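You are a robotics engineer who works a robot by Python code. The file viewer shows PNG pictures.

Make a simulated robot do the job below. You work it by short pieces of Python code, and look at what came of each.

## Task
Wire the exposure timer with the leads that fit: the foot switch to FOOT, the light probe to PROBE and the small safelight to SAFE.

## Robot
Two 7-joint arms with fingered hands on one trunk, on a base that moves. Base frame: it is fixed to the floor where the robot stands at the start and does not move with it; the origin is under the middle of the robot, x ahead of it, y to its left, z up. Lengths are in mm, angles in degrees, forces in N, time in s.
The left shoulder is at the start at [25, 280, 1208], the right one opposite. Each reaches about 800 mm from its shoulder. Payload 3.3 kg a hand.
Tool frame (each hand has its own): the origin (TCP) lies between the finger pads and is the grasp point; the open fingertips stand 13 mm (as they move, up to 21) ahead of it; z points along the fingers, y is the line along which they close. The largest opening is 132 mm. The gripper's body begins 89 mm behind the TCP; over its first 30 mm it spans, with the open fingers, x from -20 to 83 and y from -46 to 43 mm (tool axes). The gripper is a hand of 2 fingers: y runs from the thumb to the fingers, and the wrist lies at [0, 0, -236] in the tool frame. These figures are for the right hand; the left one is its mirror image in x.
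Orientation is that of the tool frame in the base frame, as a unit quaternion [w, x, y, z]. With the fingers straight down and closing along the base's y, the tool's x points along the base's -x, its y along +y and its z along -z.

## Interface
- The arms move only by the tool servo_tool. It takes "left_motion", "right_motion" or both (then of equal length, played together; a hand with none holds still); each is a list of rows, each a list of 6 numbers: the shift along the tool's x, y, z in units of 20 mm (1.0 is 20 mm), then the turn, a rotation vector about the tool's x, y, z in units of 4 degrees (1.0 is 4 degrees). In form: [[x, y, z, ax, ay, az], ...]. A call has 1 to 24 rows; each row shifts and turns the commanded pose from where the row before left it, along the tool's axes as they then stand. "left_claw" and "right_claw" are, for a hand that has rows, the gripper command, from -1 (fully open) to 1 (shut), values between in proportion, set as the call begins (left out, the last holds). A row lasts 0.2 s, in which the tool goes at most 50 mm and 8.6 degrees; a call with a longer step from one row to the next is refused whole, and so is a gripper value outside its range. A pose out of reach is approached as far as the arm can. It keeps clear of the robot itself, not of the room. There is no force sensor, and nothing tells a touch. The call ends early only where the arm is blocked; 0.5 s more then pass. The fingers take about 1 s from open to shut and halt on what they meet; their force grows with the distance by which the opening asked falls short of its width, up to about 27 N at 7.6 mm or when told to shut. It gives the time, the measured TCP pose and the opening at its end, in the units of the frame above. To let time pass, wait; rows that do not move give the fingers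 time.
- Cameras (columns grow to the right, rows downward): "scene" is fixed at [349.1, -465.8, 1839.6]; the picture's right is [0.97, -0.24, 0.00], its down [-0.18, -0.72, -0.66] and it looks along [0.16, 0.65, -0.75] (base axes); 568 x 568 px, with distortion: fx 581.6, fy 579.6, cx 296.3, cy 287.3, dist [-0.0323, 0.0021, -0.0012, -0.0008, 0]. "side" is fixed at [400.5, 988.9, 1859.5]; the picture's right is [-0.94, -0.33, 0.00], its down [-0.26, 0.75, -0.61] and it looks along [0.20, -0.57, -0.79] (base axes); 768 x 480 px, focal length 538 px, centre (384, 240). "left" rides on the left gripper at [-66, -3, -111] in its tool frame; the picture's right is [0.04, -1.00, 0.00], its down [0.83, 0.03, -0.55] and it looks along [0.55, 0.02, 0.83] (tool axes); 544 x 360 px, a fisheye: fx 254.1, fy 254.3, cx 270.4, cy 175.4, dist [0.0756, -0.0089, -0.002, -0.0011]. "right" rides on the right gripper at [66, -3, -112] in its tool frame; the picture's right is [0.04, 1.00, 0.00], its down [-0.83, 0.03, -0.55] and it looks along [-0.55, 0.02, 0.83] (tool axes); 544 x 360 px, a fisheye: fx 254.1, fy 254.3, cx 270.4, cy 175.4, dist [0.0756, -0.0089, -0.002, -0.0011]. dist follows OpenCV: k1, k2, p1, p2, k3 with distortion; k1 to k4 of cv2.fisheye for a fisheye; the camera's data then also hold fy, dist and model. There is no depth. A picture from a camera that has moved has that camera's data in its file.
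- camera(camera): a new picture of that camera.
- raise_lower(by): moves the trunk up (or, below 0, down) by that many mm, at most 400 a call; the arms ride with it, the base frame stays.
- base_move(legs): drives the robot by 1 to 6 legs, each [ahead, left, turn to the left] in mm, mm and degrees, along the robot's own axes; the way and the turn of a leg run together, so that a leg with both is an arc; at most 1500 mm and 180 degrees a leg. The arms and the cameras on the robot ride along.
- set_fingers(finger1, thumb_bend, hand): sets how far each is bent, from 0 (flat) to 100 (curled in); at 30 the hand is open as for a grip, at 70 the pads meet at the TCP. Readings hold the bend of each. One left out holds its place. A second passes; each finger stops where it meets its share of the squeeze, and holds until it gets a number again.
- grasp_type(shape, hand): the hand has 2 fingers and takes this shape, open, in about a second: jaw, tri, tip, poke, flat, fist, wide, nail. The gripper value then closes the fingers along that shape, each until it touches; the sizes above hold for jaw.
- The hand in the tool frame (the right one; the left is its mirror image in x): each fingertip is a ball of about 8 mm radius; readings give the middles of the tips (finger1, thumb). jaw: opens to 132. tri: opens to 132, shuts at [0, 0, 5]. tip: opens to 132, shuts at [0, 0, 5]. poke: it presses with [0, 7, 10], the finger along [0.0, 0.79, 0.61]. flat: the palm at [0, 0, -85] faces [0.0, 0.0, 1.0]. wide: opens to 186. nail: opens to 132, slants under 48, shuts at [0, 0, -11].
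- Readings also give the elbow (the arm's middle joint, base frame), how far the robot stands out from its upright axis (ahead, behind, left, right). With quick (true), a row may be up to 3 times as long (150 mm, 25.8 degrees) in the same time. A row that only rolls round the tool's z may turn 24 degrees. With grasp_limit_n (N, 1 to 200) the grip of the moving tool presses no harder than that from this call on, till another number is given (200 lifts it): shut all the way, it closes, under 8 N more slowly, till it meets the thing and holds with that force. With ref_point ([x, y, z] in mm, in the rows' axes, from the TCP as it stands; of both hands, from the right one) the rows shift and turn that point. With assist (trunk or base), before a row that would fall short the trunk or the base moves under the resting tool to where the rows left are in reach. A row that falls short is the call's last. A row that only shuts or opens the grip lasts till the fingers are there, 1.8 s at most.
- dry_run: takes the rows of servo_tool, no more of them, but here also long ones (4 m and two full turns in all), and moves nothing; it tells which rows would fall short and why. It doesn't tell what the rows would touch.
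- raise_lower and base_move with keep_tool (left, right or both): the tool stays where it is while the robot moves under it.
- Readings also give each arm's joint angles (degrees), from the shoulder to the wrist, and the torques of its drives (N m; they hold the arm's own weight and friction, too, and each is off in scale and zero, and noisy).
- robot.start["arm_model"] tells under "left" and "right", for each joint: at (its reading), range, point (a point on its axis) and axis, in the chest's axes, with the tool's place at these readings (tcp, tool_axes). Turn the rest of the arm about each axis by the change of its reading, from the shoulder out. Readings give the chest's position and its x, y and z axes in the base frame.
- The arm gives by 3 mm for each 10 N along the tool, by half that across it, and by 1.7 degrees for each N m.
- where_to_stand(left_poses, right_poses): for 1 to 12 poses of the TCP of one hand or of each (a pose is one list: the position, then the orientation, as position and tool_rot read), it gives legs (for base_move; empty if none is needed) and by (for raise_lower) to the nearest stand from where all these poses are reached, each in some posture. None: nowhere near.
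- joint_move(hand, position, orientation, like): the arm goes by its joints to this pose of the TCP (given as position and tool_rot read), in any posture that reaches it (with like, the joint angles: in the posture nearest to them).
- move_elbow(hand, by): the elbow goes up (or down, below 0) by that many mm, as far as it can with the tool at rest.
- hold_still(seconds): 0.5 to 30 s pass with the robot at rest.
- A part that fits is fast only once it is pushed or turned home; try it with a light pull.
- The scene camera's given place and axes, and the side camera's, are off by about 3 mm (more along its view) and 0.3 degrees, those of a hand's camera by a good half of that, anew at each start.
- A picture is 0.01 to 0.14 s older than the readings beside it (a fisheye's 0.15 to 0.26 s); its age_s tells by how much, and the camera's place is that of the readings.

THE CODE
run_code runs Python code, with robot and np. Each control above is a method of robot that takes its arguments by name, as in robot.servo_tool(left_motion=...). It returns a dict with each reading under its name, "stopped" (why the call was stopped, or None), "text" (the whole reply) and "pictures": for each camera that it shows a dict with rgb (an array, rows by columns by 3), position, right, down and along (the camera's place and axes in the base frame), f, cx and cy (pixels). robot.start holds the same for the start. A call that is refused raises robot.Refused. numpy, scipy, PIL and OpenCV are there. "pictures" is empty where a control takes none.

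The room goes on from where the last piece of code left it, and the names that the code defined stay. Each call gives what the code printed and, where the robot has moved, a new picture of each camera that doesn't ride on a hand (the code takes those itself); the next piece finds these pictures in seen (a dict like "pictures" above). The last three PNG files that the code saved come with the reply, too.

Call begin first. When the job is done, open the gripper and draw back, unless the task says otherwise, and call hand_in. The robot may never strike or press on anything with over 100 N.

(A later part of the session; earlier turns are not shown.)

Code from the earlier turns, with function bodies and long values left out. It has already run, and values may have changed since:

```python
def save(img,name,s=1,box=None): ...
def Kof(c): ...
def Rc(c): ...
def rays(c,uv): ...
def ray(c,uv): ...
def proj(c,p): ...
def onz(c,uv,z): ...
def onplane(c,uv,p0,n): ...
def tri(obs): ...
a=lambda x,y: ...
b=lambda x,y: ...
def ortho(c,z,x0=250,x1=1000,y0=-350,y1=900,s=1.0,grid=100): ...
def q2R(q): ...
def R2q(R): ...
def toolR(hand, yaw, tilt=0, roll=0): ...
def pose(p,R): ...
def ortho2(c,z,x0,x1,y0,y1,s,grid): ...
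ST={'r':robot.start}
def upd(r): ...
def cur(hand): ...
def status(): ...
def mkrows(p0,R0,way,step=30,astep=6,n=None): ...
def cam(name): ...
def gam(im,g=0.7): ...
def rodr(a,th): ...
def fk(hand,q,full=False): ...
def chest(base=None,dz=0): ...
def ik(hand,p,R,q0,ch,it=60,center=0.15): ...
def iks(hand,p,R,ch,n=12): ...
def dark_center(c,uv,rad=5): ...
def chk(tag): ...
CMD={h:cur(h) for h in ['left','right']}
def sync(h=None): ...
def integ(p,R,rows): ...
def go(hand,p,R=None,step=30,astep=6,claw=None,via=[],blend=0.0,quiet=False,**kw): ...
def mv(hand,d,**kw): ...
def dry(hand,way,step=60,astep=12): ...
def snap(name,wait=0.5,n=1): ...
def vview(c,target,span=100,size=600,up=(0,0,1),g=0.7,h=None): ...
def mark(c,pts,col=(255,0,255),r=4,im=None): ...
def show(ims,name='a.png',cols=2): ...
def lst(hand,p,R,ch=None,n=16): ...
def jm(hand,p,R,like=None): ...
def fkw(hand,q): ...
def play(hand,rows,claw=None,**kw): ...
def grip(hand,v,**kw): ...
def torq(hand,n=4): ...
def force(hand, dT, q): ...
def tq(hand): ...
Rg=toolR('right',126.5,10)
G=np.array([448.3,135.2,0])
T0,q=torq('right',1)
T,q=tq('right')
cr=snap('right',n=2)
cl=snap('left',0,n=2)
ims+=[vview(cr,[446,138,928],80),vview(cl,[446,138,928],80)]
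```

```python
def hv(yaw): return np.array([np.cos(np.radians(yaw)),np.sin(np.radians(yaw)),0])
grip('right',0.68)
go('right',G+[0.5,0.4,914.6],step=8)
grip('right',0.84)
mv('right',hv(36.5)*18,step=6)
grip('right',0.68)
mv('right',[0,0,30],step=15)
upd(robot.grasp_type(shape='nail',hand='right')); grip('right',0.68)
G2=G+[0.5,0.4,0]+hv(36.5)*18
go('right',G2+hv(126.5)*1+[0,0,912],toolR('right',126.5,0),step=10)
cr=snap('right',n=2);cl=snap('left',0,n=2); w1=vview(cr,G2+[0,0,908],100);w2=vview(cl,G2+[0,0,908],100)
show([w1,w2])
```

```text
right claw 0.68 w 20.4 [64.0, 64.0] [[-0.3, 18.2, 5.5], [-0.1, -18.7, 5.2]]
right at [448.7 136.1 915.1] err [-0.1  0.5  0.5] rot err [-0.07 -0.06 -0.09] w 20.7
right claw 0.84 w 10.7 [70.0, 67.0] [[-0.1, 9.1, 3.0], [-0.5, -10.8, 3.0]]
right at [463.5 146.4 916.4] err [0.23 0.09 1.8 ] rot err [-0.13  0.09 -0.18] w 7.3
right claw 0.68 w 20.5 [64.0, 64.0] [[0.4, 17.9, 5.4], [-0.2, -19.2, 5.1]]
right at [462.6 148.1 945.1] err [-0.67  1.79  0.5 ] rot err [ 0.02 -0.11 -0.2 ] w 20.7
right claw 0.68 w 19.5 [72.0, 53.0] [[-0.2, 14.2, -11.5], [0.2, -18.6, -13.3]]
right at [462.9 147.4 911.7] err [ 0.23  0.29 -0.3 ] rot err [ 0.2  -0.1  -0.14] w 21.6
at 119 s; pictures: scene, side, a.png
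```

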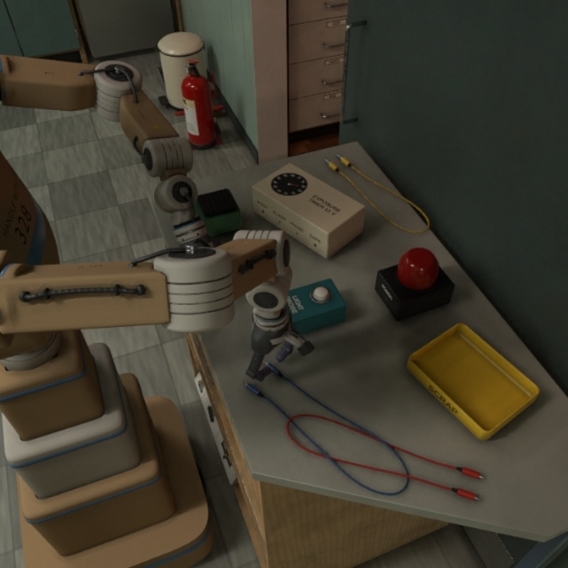

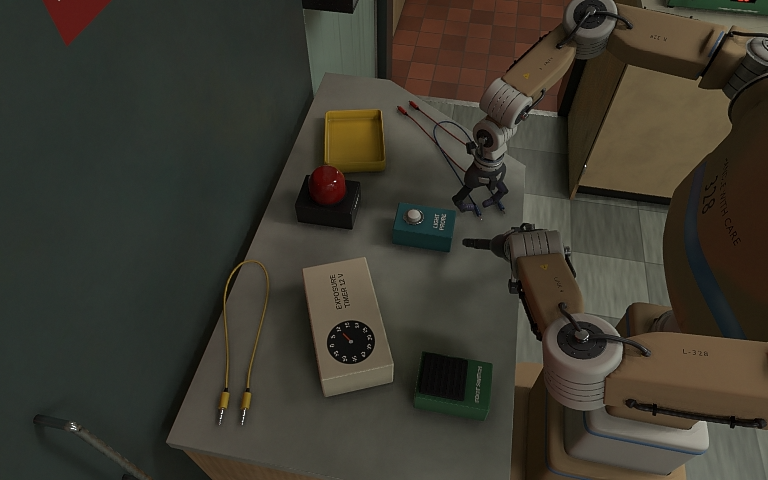

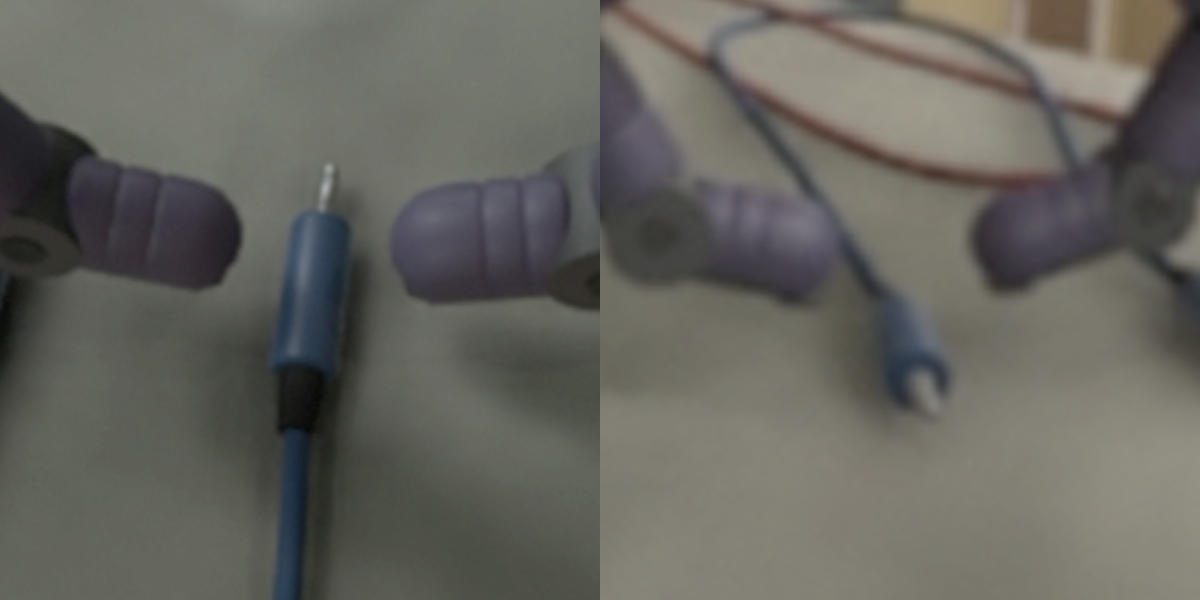

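```python
t_=onz(w1,(329,167),905.5);r_=onz(w1,(297,430),905.5);d=t_-r_;yaw=np.degrees(np.arctan2(d[1],d[0]));print(t_,r_,np.linalg.norm(d),yaw)
def touch(hand,xy,z0,zmin,thr=3.0,dz=1.0):
    go(hand,[xy[0],xy[1],z0+2],step=8,quiet=True); go(hand,[xy[0],xy[1],z0],step=8,quiet=True); T0,q=torq(hand,1); z=z0
    while z>zmin:
        z-=dz; go(hand,[xy[0],xy[1],z],step=5,quiet=True); T,q=tq(hand); f=force(hand,T-T0,q); print('  z',z,'meas',cur(hand)[0][2],'F',f)
        if f[2]>thr: break
    return T0
go('right',CMD['right'][0],toolR('right',yaw,0))
T0=touch('right',CMD['right'][0][:2],900,892)
cr=snap('right',n=2);cl=snap('left',0,n=2); ims=[vview(cr,G2+[0,0,908],80),vview(cl,G2+[0,0,908],80)]
grip('right',1,grasp_limit_n=5); T,q=tq('right'); print(force('right',T-T0,q))
cr=snap('right',n=2);cl=snap('left',0,n=2); ims+=[vview(cr,G2+[0,0,908],80),vview(cl,G2+[0,0,908],80)]
mv('right',[0,0,16],step=8)
cr=snap('right',n=2);cl=snap('left',0,n=2); ims+=[vview(cr,G2+[0,0,924],80),vview(cl,G2+[0,0,924],80)]
print(ST['r']['right_width'],ST['r']['right_fingertips'])
show([i['rgb'][100:500] for i in ims])
```

```text
[448.51 172.52 905.5 ] [477.01 129.3  905.5 ] 51.76585569549267 123.40521699987825
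right at [463.  147.3 911.5] err [ 0.33  0.19 -0.5 ] rot err [ 0.36 -0.06  0.13] w 21.6
  z 899.0 meas 899.5 F [-0.07 -0.31  1.66]
  z 898.0 meas 897.6 F [ 0.15 -0.46  1.43]
  z 897.0 meas 897.0 F [ 0.33 -0.07  0.85]
  z 896.0 meas 897.0 F [0.18 0.06 0.72]
  z 895.0 meas 896.7 F [ 0.05 -0.46  3.26]
right claw 1 w 9.7 [73.0, 58.0] [[-0.1, 11.3, -10.9], [-0.1, -13.6, -11.6]]
[-0.34 -0.43  2.81]
right at [462.  148.5 912.5] err [-0.67  1.39  1.5 ] rot err [ 0.36 -0.06  0.13] w 5.0
0.0 [[-0.4, 5.6, -10.5], [0.0, -7.8, -10.5]]
at 126 s; pictures: scene, side, a.png
```

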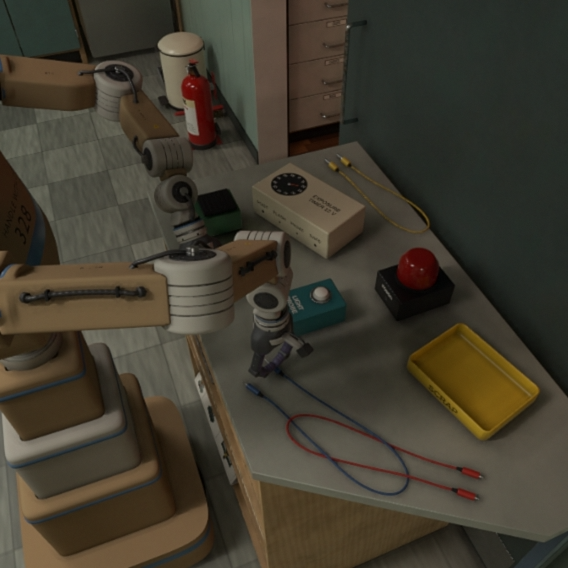

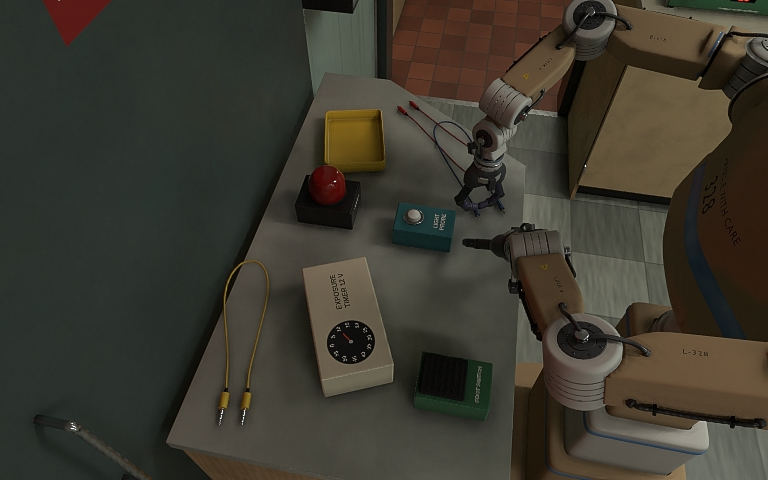

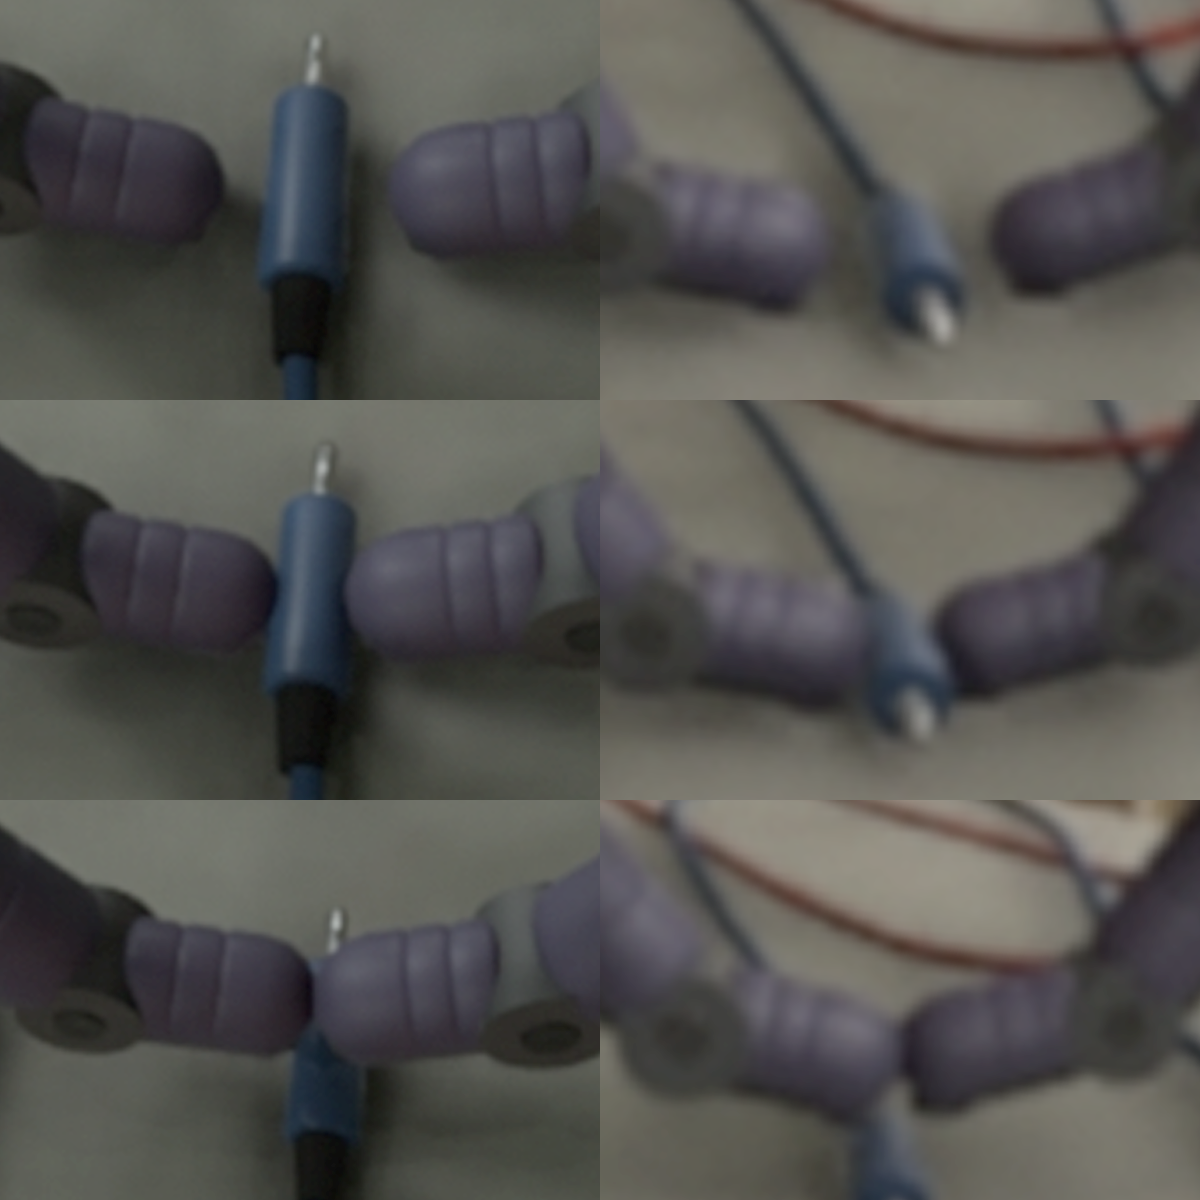

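```python
grip('right',0.68,grasp_limit_n=200)
grip('left',0.0)
go('left',[425,228,950],toolR('left',-62,42),step=15)
cr=snap('right',n=2);cl=snap('left',0,n=2); w1=vview(cr,G2+[0,0,908],100);w2=vview(cl,G2+[0,0,908],100)
show([w1,w2]); status()
```

```text
right claw 0.68 w 19.9 [69.0, 53.0] [[0.1, 19.4, -9.3], [-0.1, -18.4, -10.4]]
left claw 0.0 w 65.8 [50.0, 50.0] [[0.7, 41.0, 5.3], [0.6, -42.0, 5.2]]
left at [424.5 228.1 949.8] err [-0.5  0.1 -0.2] rot err [ 0.    0.34 -0.42] w 66.4
left [424.2 228.  950.2] z [ 0.31 -0.59 -0.74] x [ 0.35 -0.66  0.67] w 66.4 q [71.7, -6.9, -98.4, 68.8, -34.0, -14.8, -6.0] elb [252.5, 594.0, 1228.0]
right [462.1 148.2 912.3] z [ 0.    0.01 -1.  ] x [ 0.55 -0.83 -0.  ] w 19.9 q [92.7, 22.3, -122.6, 79.0, -58.8, 7.8, -57.6] elb [339.5, 13.2, 1316.6]
base [-8.3, 335.7, 7.9] chest [0.3, 335.8, 1319.9] trunk [-602.0, 159.0] t 131.1 stopped None
at 131 s; pictures: scene, side, a.png
```

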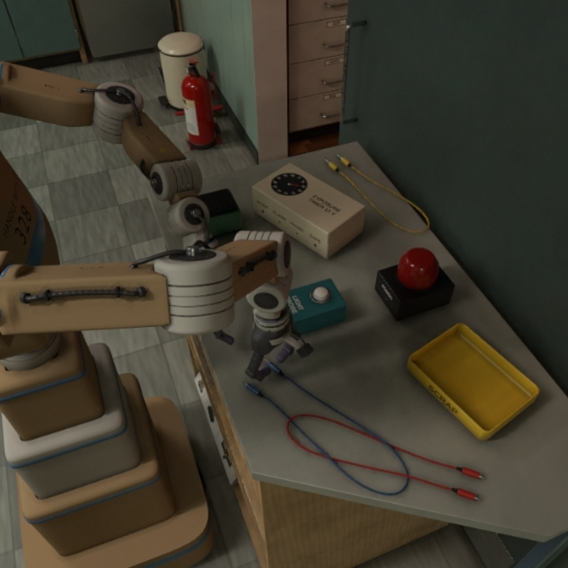

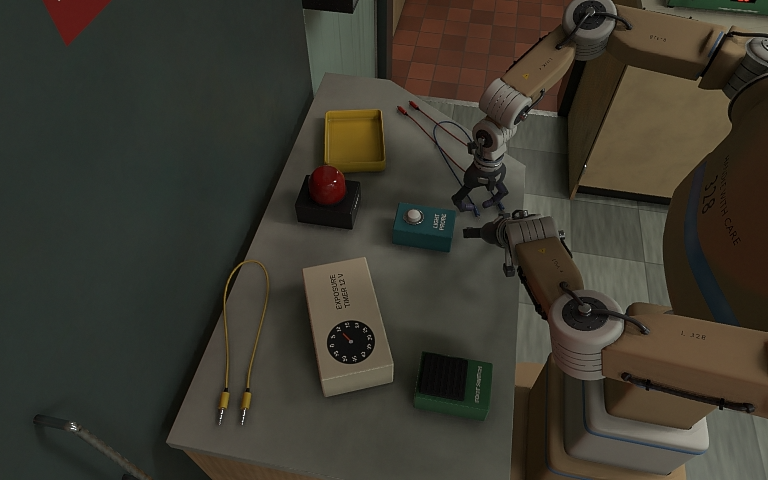

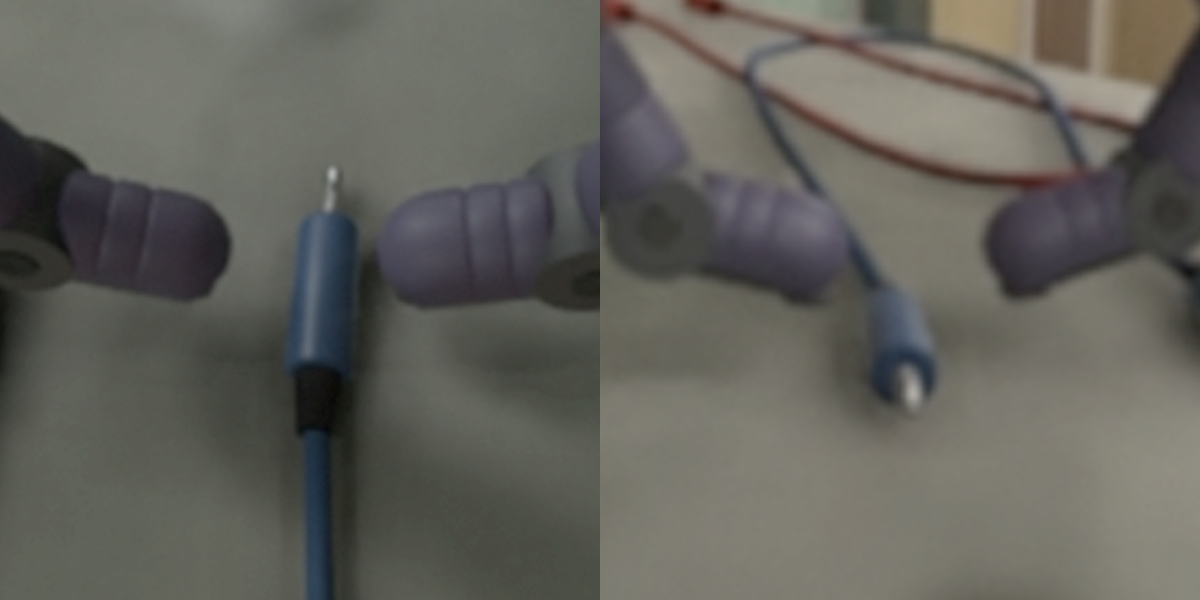

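```python
G2=CMD['right'][0]*[1,1,0]+hv(33.5)*2.6
go('right',G2+[0,0,905],toolR('right',125,0),step=8)
T0=touch('right',G2[:2],900,891,thr=4)
ims=[];ims2=[]
def rec(tag,wait=0.5):
    cl=snap('left',wait,n=2);cr=snap('right',0,n=2);T,q=tq('right')
    print(tag,'z',cur('right')[0][2],'w',ST['r']['right_width'],ST['r']['right_bend'],ST['r']['right_fingertips'],'F',force('right',T-T0,q))
    ims.append(vview(cl,G2+[0,0,912],60,400,h=250,g=.6));ims2.append(vview(cr,G2+[0,0,912],60,400,h=250,g=.6))
rec('down')
grip('right',1,grasp_limit_n=5);rec('shut');rec('wait',1.0)
for i in range(5):
    mv('right',[0,0,2],quiet=True);rec('up%d'%i)
show(ims[:4]+ims2[:4]+ims[4:]+ims2[4:],cols=4)
```

```text
right at [465.  149.1 904.6] err [ 0.16  0.55 -0.4 ] rot err [ 0.05  0.1  -0.13] w 19.9
  z 899.0 meas 900.2 F [-0.07 -0.11  0.04]
  z 898.0 meas 898.2 F [-0.4  -0.14  0.47]
  z 897.0 meas 896.1 F [-0.07 -0.16  0.27]
  z 896.0 meas 897.2 F [ 0.01 -0.04  0.85]
  z 895.0 meas 897.4 F [-0.01  0.51  2.47]
  z 894.0 meas 897.6 F [ 0.04 -0.03  6.46]
down z 897.7 w 21.8 [69.0, 54.0] [[-0.1, 19.3, -10.9], [-0.4, -18.5, -12.0]] F [ 0.06 -0.18  6.88]
right claw 1 w 11.2 [73.0, 57.0] [[-0.6, 12.0, -10.7], [-0.3, -13.7, -12.7]]
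shut z 895.2 w 10.1 [74.0, 56.0] [[-0.4, 9.9, -11.5], [0.2, -13.9, -12.5]] F [-0.18  0.21  4.54]
wait z 895.5 w 9.0 [74.0, 57.0] [[-0.4, 9.9, -11.5], [0.1, -12.9, -12.2]] F [0.7  0.39 4.69]
up0 z 896.3 w 8.3 [74.0, 57.0] [[-0.4, 9.9, -11.5], [0.1, -12.9, -12.2]] F [0.21 0.11 1.03]
up1 z 897.7 w 8.1 [74.0, 57.0] [[-0.4, 9.9, -11.5], [0.1, -12.9, -12.2]] F [ 0.08 -0.05  0.12]
up2 z 901.0 w 8.1 [74.0, 57.0] [[-0.4, 9.9, -11.5], [0.1, -12.9, -12.2]] F [-0.01  0.02 -0.18]
up3 z 902.1 w 6.9 [73.0, 57.0] [[-0.4, 9.8, -10.7], [0.1, -12.9, -12.2]] F [-0.14 -0.05 -0.87]
up4 z 904.7 w 6.4 [73.0, 58.0] [[-0.4, 9.8, -10.7], [0.1, -12.9, -12.2]] F [-0.11 -0.07 -0.32]
at 144 s; pictures: scene, side, a.png
```

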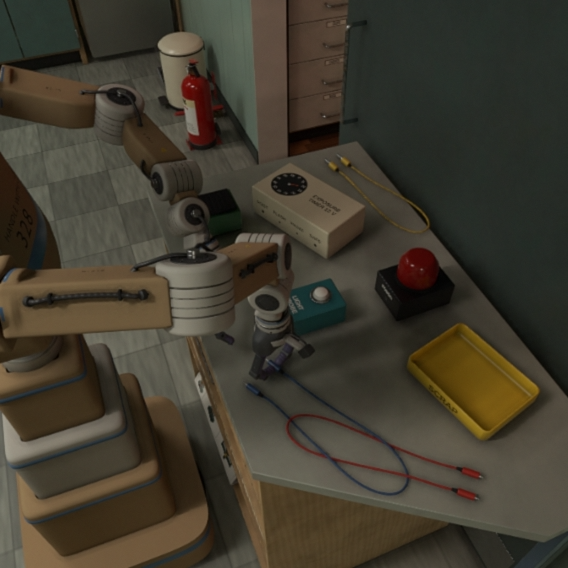

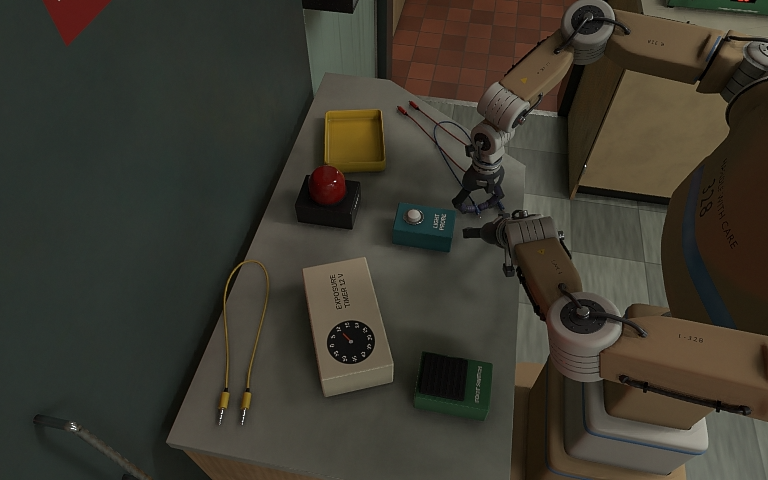

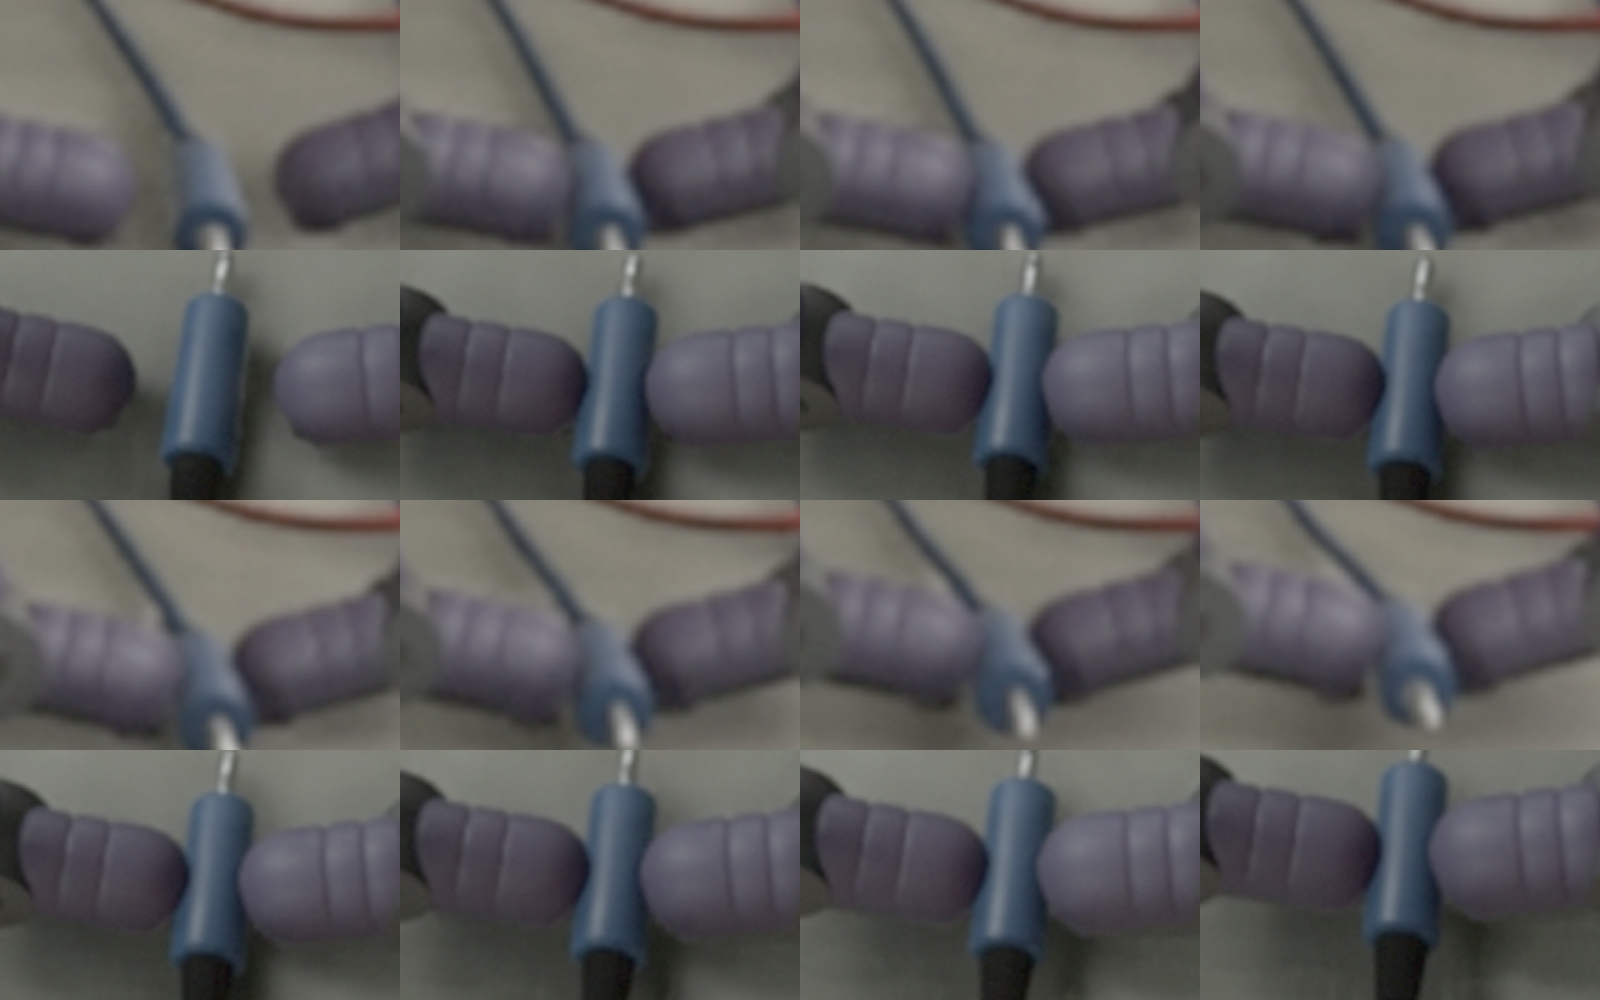

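```python
ims=[];ims2=[]
for i in range(4):
    rec('t%.1f'%ST['r']['time'],0.5 if i==0 else 2.0)
show(ims+ims2,cols=4)
```

```text
t144.3 z 904.6 w 6.4 [73.0, 58.0] [[-0.4, 9.8, -10.7], [0.1, -12.9, -12.2]] F [-0.19 -0.12  0.08]
t144.8 z 904.6 w 6.0 [74.0, 58.0] [[-0.4, 9.8, -10.7], [0.1, -12.9, -12.2]] F [ 0.17 -0.15  0.06]
t146.8 z 904.6 w 6.0 [74.0, 58.0] [[-0.4, 9.8, -10.7], [0.1, -12.9, -12.2]] F [ 0.04 -0.04  0.04]
t148.8 z 904.6 w 6.0 [74.0, 58.0] [[-0.4, 9.8, -10.7], [0.1, -12.9, -12.2]] F [-0.12  0.09 -0.1 ]
at 151 s; pictures: scene, side, a.png
```

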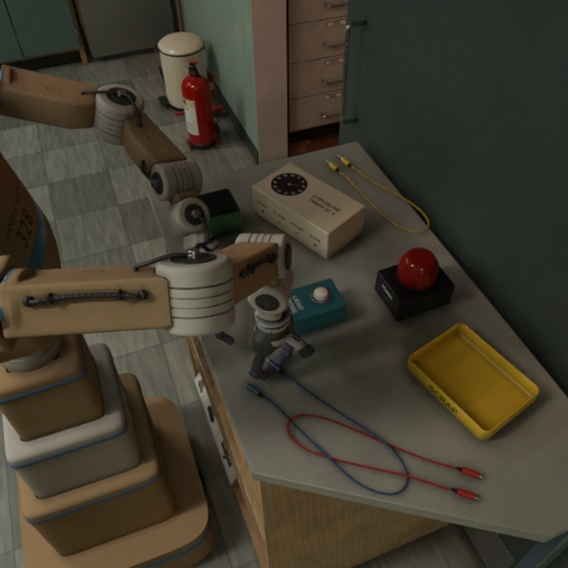

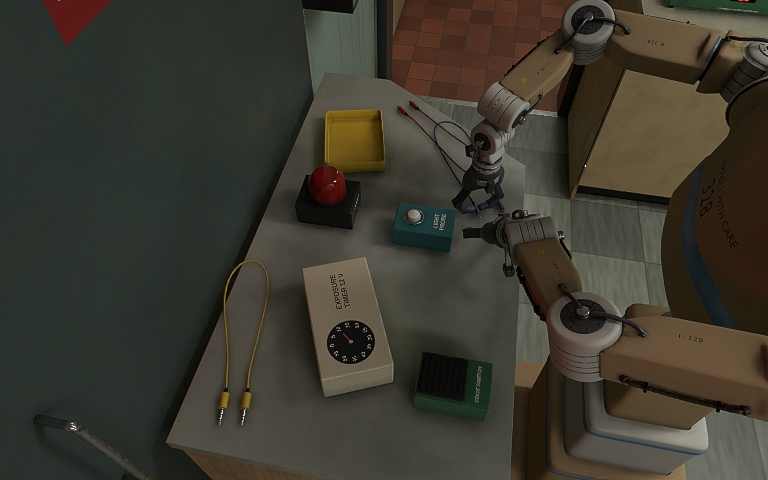

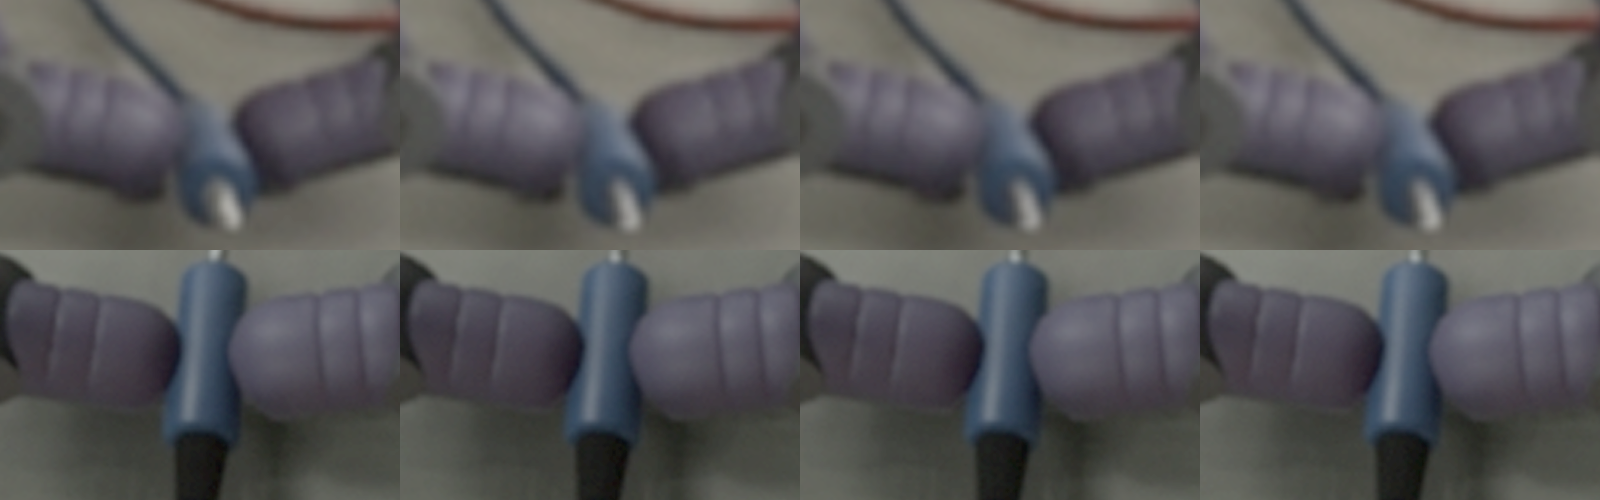

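```python
ims=[];ims2=[]
for f in [7,10,14,20]:
    grip('right',1,grasp_limit_n=f); rec('f%d'%f,1.5)
    if ST['r']['right_width']<2.5: break
while len(ims)<4: ims.append(ims[-1]);ims2.append(ims2[-1])
show(ims+ims2,cols=4)
```

```text
right claw 1 w 6.3 [74.0, 58.0] [[0.2, 9.3, -12.1], [0.1, -12.9, -12.2]]
f7 z 904.6 w 6.3 [74.0, 58.0] [[0.2, 9.3, -12.1], [0.1, -12.9, -12.2]] F [-0.31 -0.02  0.27]
right claw 1 w 5.5 [74.0, 58.0] [[0.4, 9.0, -10.3], [-0.1, -11.9, -11.9]]
f10 z 904.6 w 5.4 [74.0, 58.0] [[0.4, 9.0, -10.3], [-0.1, -11.9, -11.9]] F [-0.08 -0.07 -0.22]
right claw 1 w 5.4 [74.0, 58.0] [[-0.6, 9.3, -12.2], [-0.1, -11.9, -11.9]]
f14 z 904.6 w 5.1 [74.0, 58.0] [[-0.6, 9.3, -12.2], [-0.1, -11.9, -11.9]] F [-0.12  0.02 -0.1 ]
right claw 1 w 4.6 [74.0, 88.0] [[-0.6, 9.3, -12.2], [0.5, -10.3, -12.4]]
f20 z 904.6 w 4.1 [74.0, 88.0] [[0.0, 8.5, -11.0], [0.5, -10.3, -12.4]] F [-0.01 -0.11 -0.26]
at 159 s; pictures: scene, side, a.png
```

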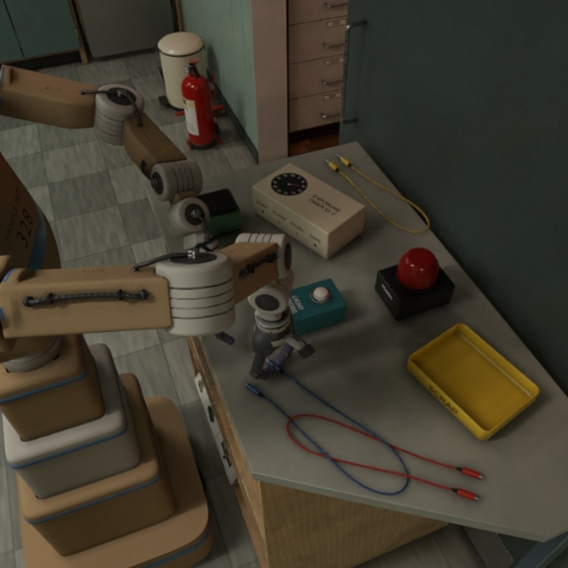

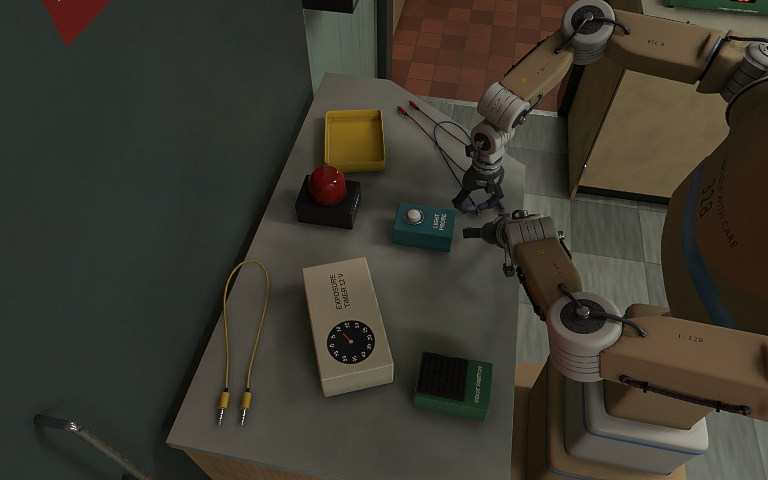

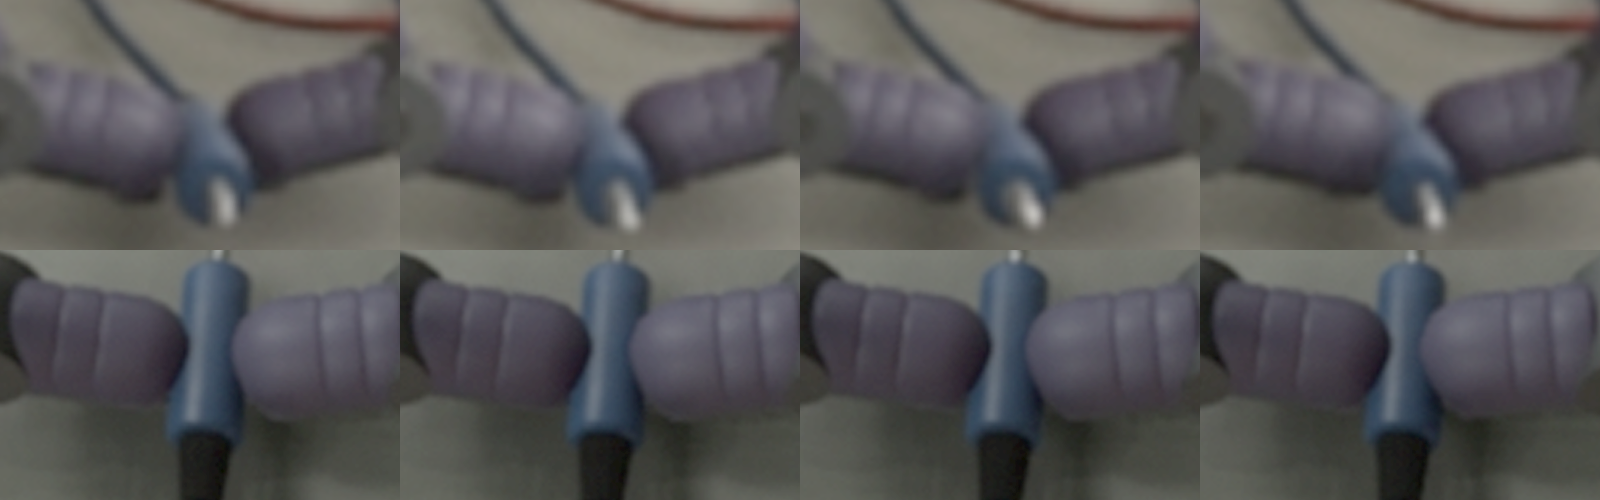

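```python
go('left',[400,330,965],toolR('left',-64,42),step=20)
go('left',[440,350,930],toolR('left',-64,42),step=20,claw=-1)
mv('right',[0,0,25],step=6)
go('right',[445,170,960],toolR('right',100,0),step=8,astep=4)
print(ST['r']['right_width'])
ok=dry('right',[([440,215,960],toolR('right',8,0)),([448,242,921],toolR('right',8,0)),([480,247,921],toolR('right',8,0))])
if ok and ST['r']['right_width']>2.5:
    go('right',[440,215,960],toolR('right',8,0),step=8,astep=5)
    go('right',[446,242,925],toolR('right',8,0),step=8)
cr=snap('right',n=2);cl=snap('left',0,n=2); p=CMD['right'][0]+[15,2,8]
show([vview(cr,p,130),vview(cl,p,130)]); status()
```

```text
left at [400.4 328.9 963. ] err [ 0.4 -1.1 -2. ] rot err [-0.38  0.19 -0.21] w 66.4
left at [441.3 349.7 929.2] err [ 1.3 -0.3 -0.8] rot err [-0.44  0.43 -0.47] w 131.3
right at [465.2 149.4 928.7] err [ 0.36  0.85 -0.3 ] rot err [ 0.    0.   -0.13] w 3.9
right at [444.3 172.7 958.7] err [-0.7  2.7 -1.3] rot err [-0.   -0.    0.07] w 3.9
3.9
10 rows: every row is in reach
right at [439.8 217.4 961.8] err [-0.2  2.4  1.8] rot err [0.   0.   0.26] w 4.1
right at [447.5 241.6 926.3] err [ 1.5 -0.4  1.3] rot err [-0.12  0.11  0.15] w 4.1
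left [440.8 351.1 928.5] z [ 0.29 -0.61 -0.74] x [ 0.33 -0.66  0.67] w 130.7 q [72.2, 13.6, -98.9, 79.9, -31.5, -6.7, -14.7] elb [241.3, 696.8, 1219.3]
right [447.5 241.5 926.5] z [ 0.  0. -1.] x [-0.99 -0.14 -0.  ] w 4.1 q [91.7, 9.4, -114.1, 74.0, -67.2, 7.5, 65.5] elb [345.5, 80.4, 1305.6]
base [-8.3, 335.7, 7.9] chest [0.1, 339.0, 1310.7] trunk [-594.0, 167.0] t 171.9 stopped None
at 172 s; pictures: scene, side, a.png
```

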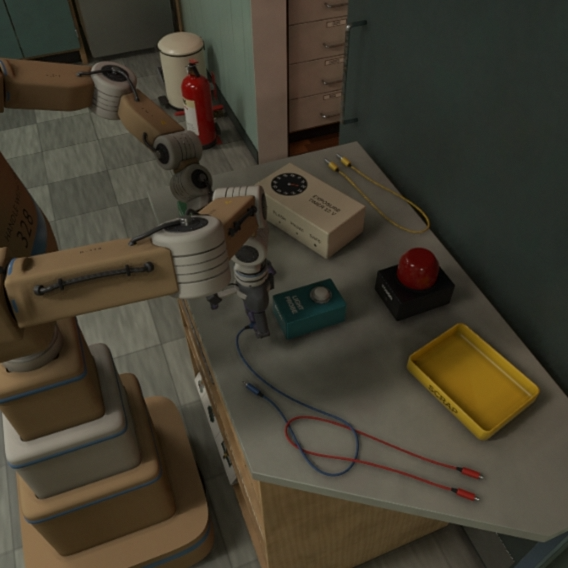

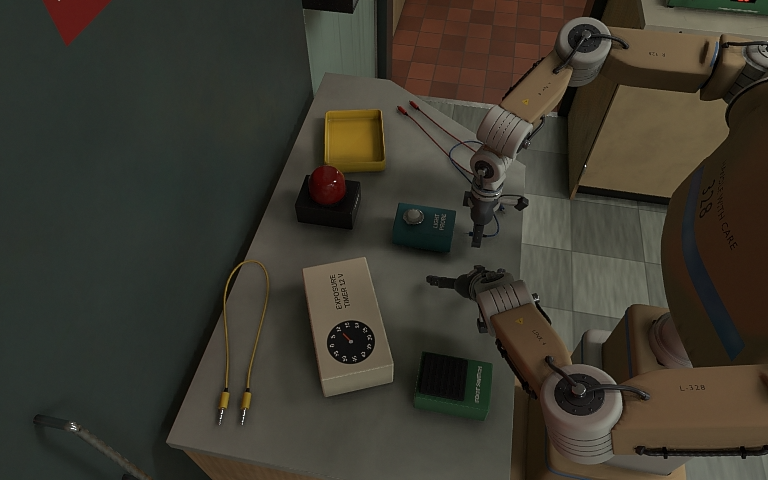

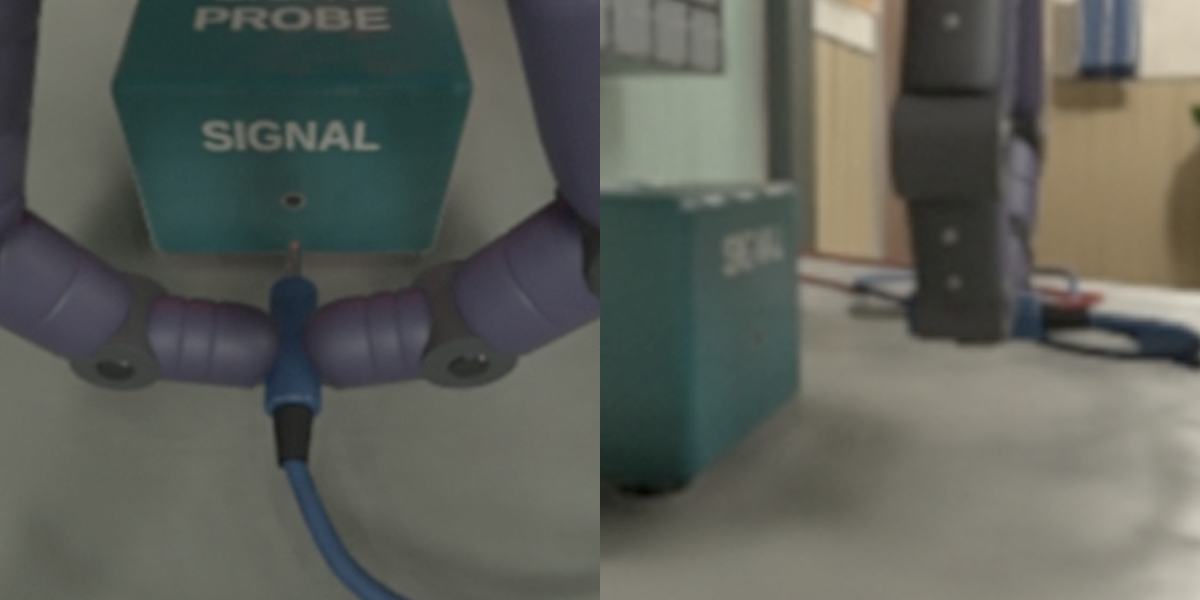

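```python
go('left',[472,325,942],toolR('left',-73,40),step=10)
go('right',[452,243,920],toolR('right',8,0),step=5)
cr=snap('right',n=4);cl=snap('left',0,n=4); p=np.array([482,247,928.])
w1=vview(cr,p,75);w2=vview(cl,p,75)
show([w1,w2,vview(cl,p-[25,3,0],150),vview(cr,p-[15,2,0],150)])
```

```text
left at [472.6 325.4 940.2] err [ 0.6  0.4 -1.8] rot err [-0.01  0.38 -0.26] w 130.7
right at [451.6 242.2 921.2] err [-0.4 -0.8  1.2] rot err [-0.12  0.11  0.26] w 3.4
at 175 s; pictures: scene, side, a.png
```

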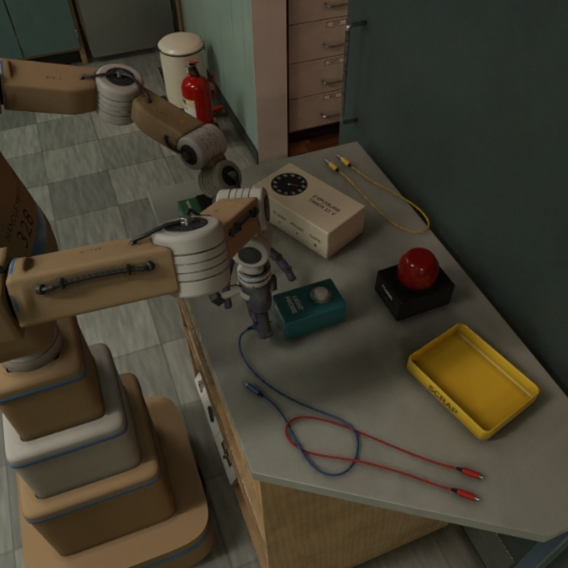

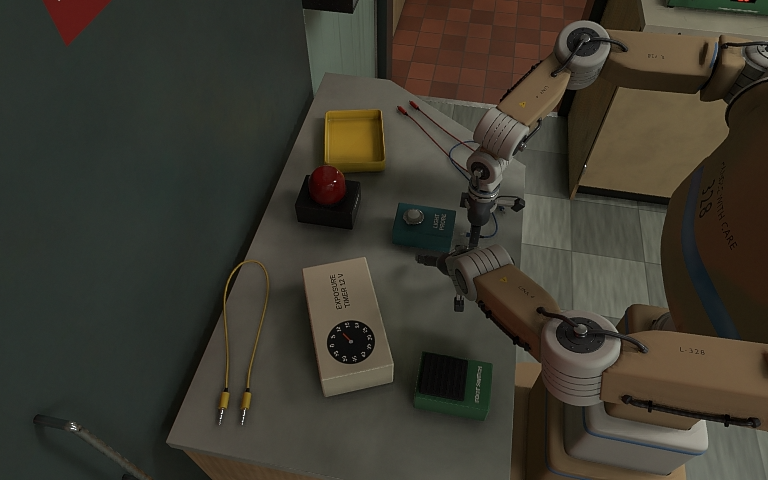

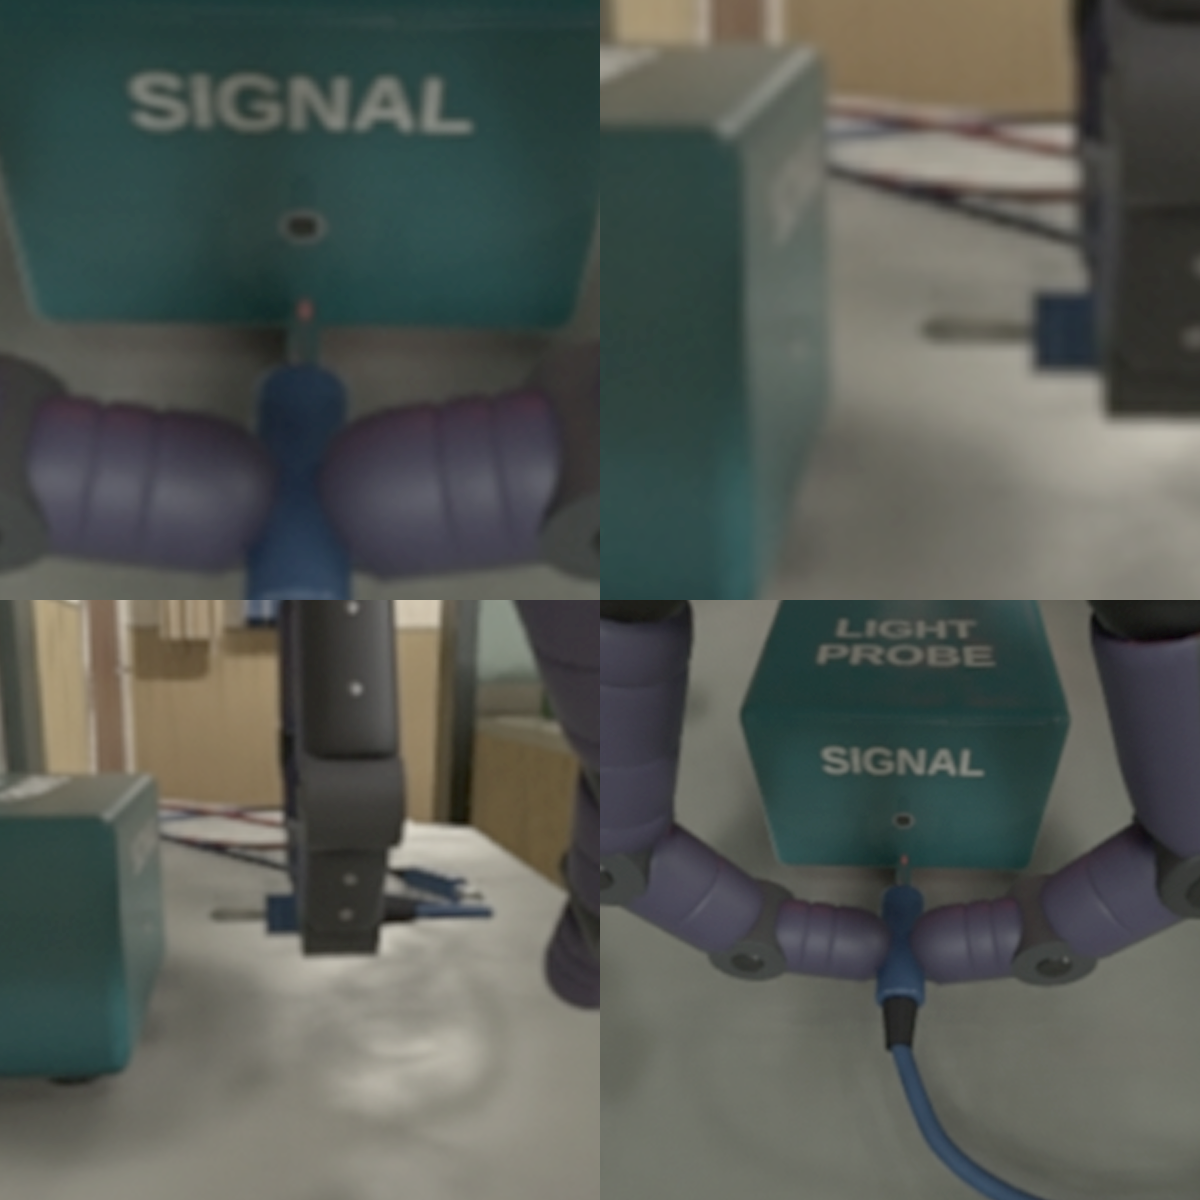

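```python
w3=vview(cl,p-[25,3,0],150);w4=vview(cr,p-[15,2,0],150)
def axis_of(t,r):
    d=t-r;return np.linalg.norm(d),np.degrees(np.arctan2(d[1],d[0])),np.degrees(np.arctan2(d[2],np.hypot(d[0],d[1])))
tp,e1=tri([(w1,(305,300)),(w2,(323,329))]); so,e2=tri([(w1,(302,226)),(w2,(197,349))]); re,e3=tri([(w4,(299,445)),(w3,(417,312))])
print(tp,e1,so,e2,re,e3,axis_of(tp,re))
A=onz(w4,(143,117),958);B=onz(w4,(468,119),958);print(A,B,axis_of(A,B))
A=onz(w4,(180,264),906);B=onz(w4,(431,269),906);print(A,B,axis_of(A,B))
d=so-tp;print('fwd',d@hv(8),'left',d@hv(98),'up',d[2])
print('tip in tool',CMD['right'][1].T@(tp-CMD['right'][0]))
```

```text
[480.83 246.51 925.81] [2.36 2.36] [496.44 249.37 923.24] [2.49 2.49] [429.07 239.22 924.79] [1.73 1.73] (np.float64(52.27264079213912), np.float64(8.019497221953017), np.float64(1.112105550133054))
[493.05 287.99 958.  ] [505.41 210.15 958.  ] (np.float64(78.81671309162397), np.float64(99.02070513866595), np.float64(0.0))
[491.43 287.8  906.  ] [502.69 208.83 906.  ] (np.float64(79.76872756543747), np.float64(98.11225113301822), np.float64(0.0))
fwd 15.8612557625332 left 0.6603603295624861 up -2.5667657491247837
tip in tool [-29.03  -0.53  -5.81]
at 175 s; pictures: none, as the robot has not moved
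```

```python
TIP=np.array([-29.,-0.5,-6.])
def nudge(hand,yaw,f=0,l=0,u=0,dyaw=0,dpitch=0,step=3,**kw):
    p,R=CMD[hand]; t=p+R@TIP+hv(yaw)*f+hv(yaw+90)*l+[0,0,u]
    R1=rodr([0,0,1],np.radians(dyaw))@rodr(hv(yaw-90),np.radians(dpitch))@R
    return go(hand,t-R1@TIP,R1,step=step,astep=2,**kw)
def look(p,span=50,n=4,wait=0.6,name='a.png',g=0.6):
    global cr,cl,w1,w2
    cr=snap('right',wait,n=n);cl=snap('left',0,n=n); w1=vview(cr,p,span,g=g);w2=vview(cl,p,span,g=g)
    show([w1,w2],name)
YAW=8.5
nudge('right',YAW,f=12,l=0.6,u=-2.5,dyaw=0.5,dpitch=-0.8)
look([490,248,925])
```

```text
right at [464.4 244.9 919.1] err [ 0.67 -0.2   1.19] rot err [ 0.19 -0.1   0.22] w 3.4
at 177 s; pictures: scene, side, a.png
```

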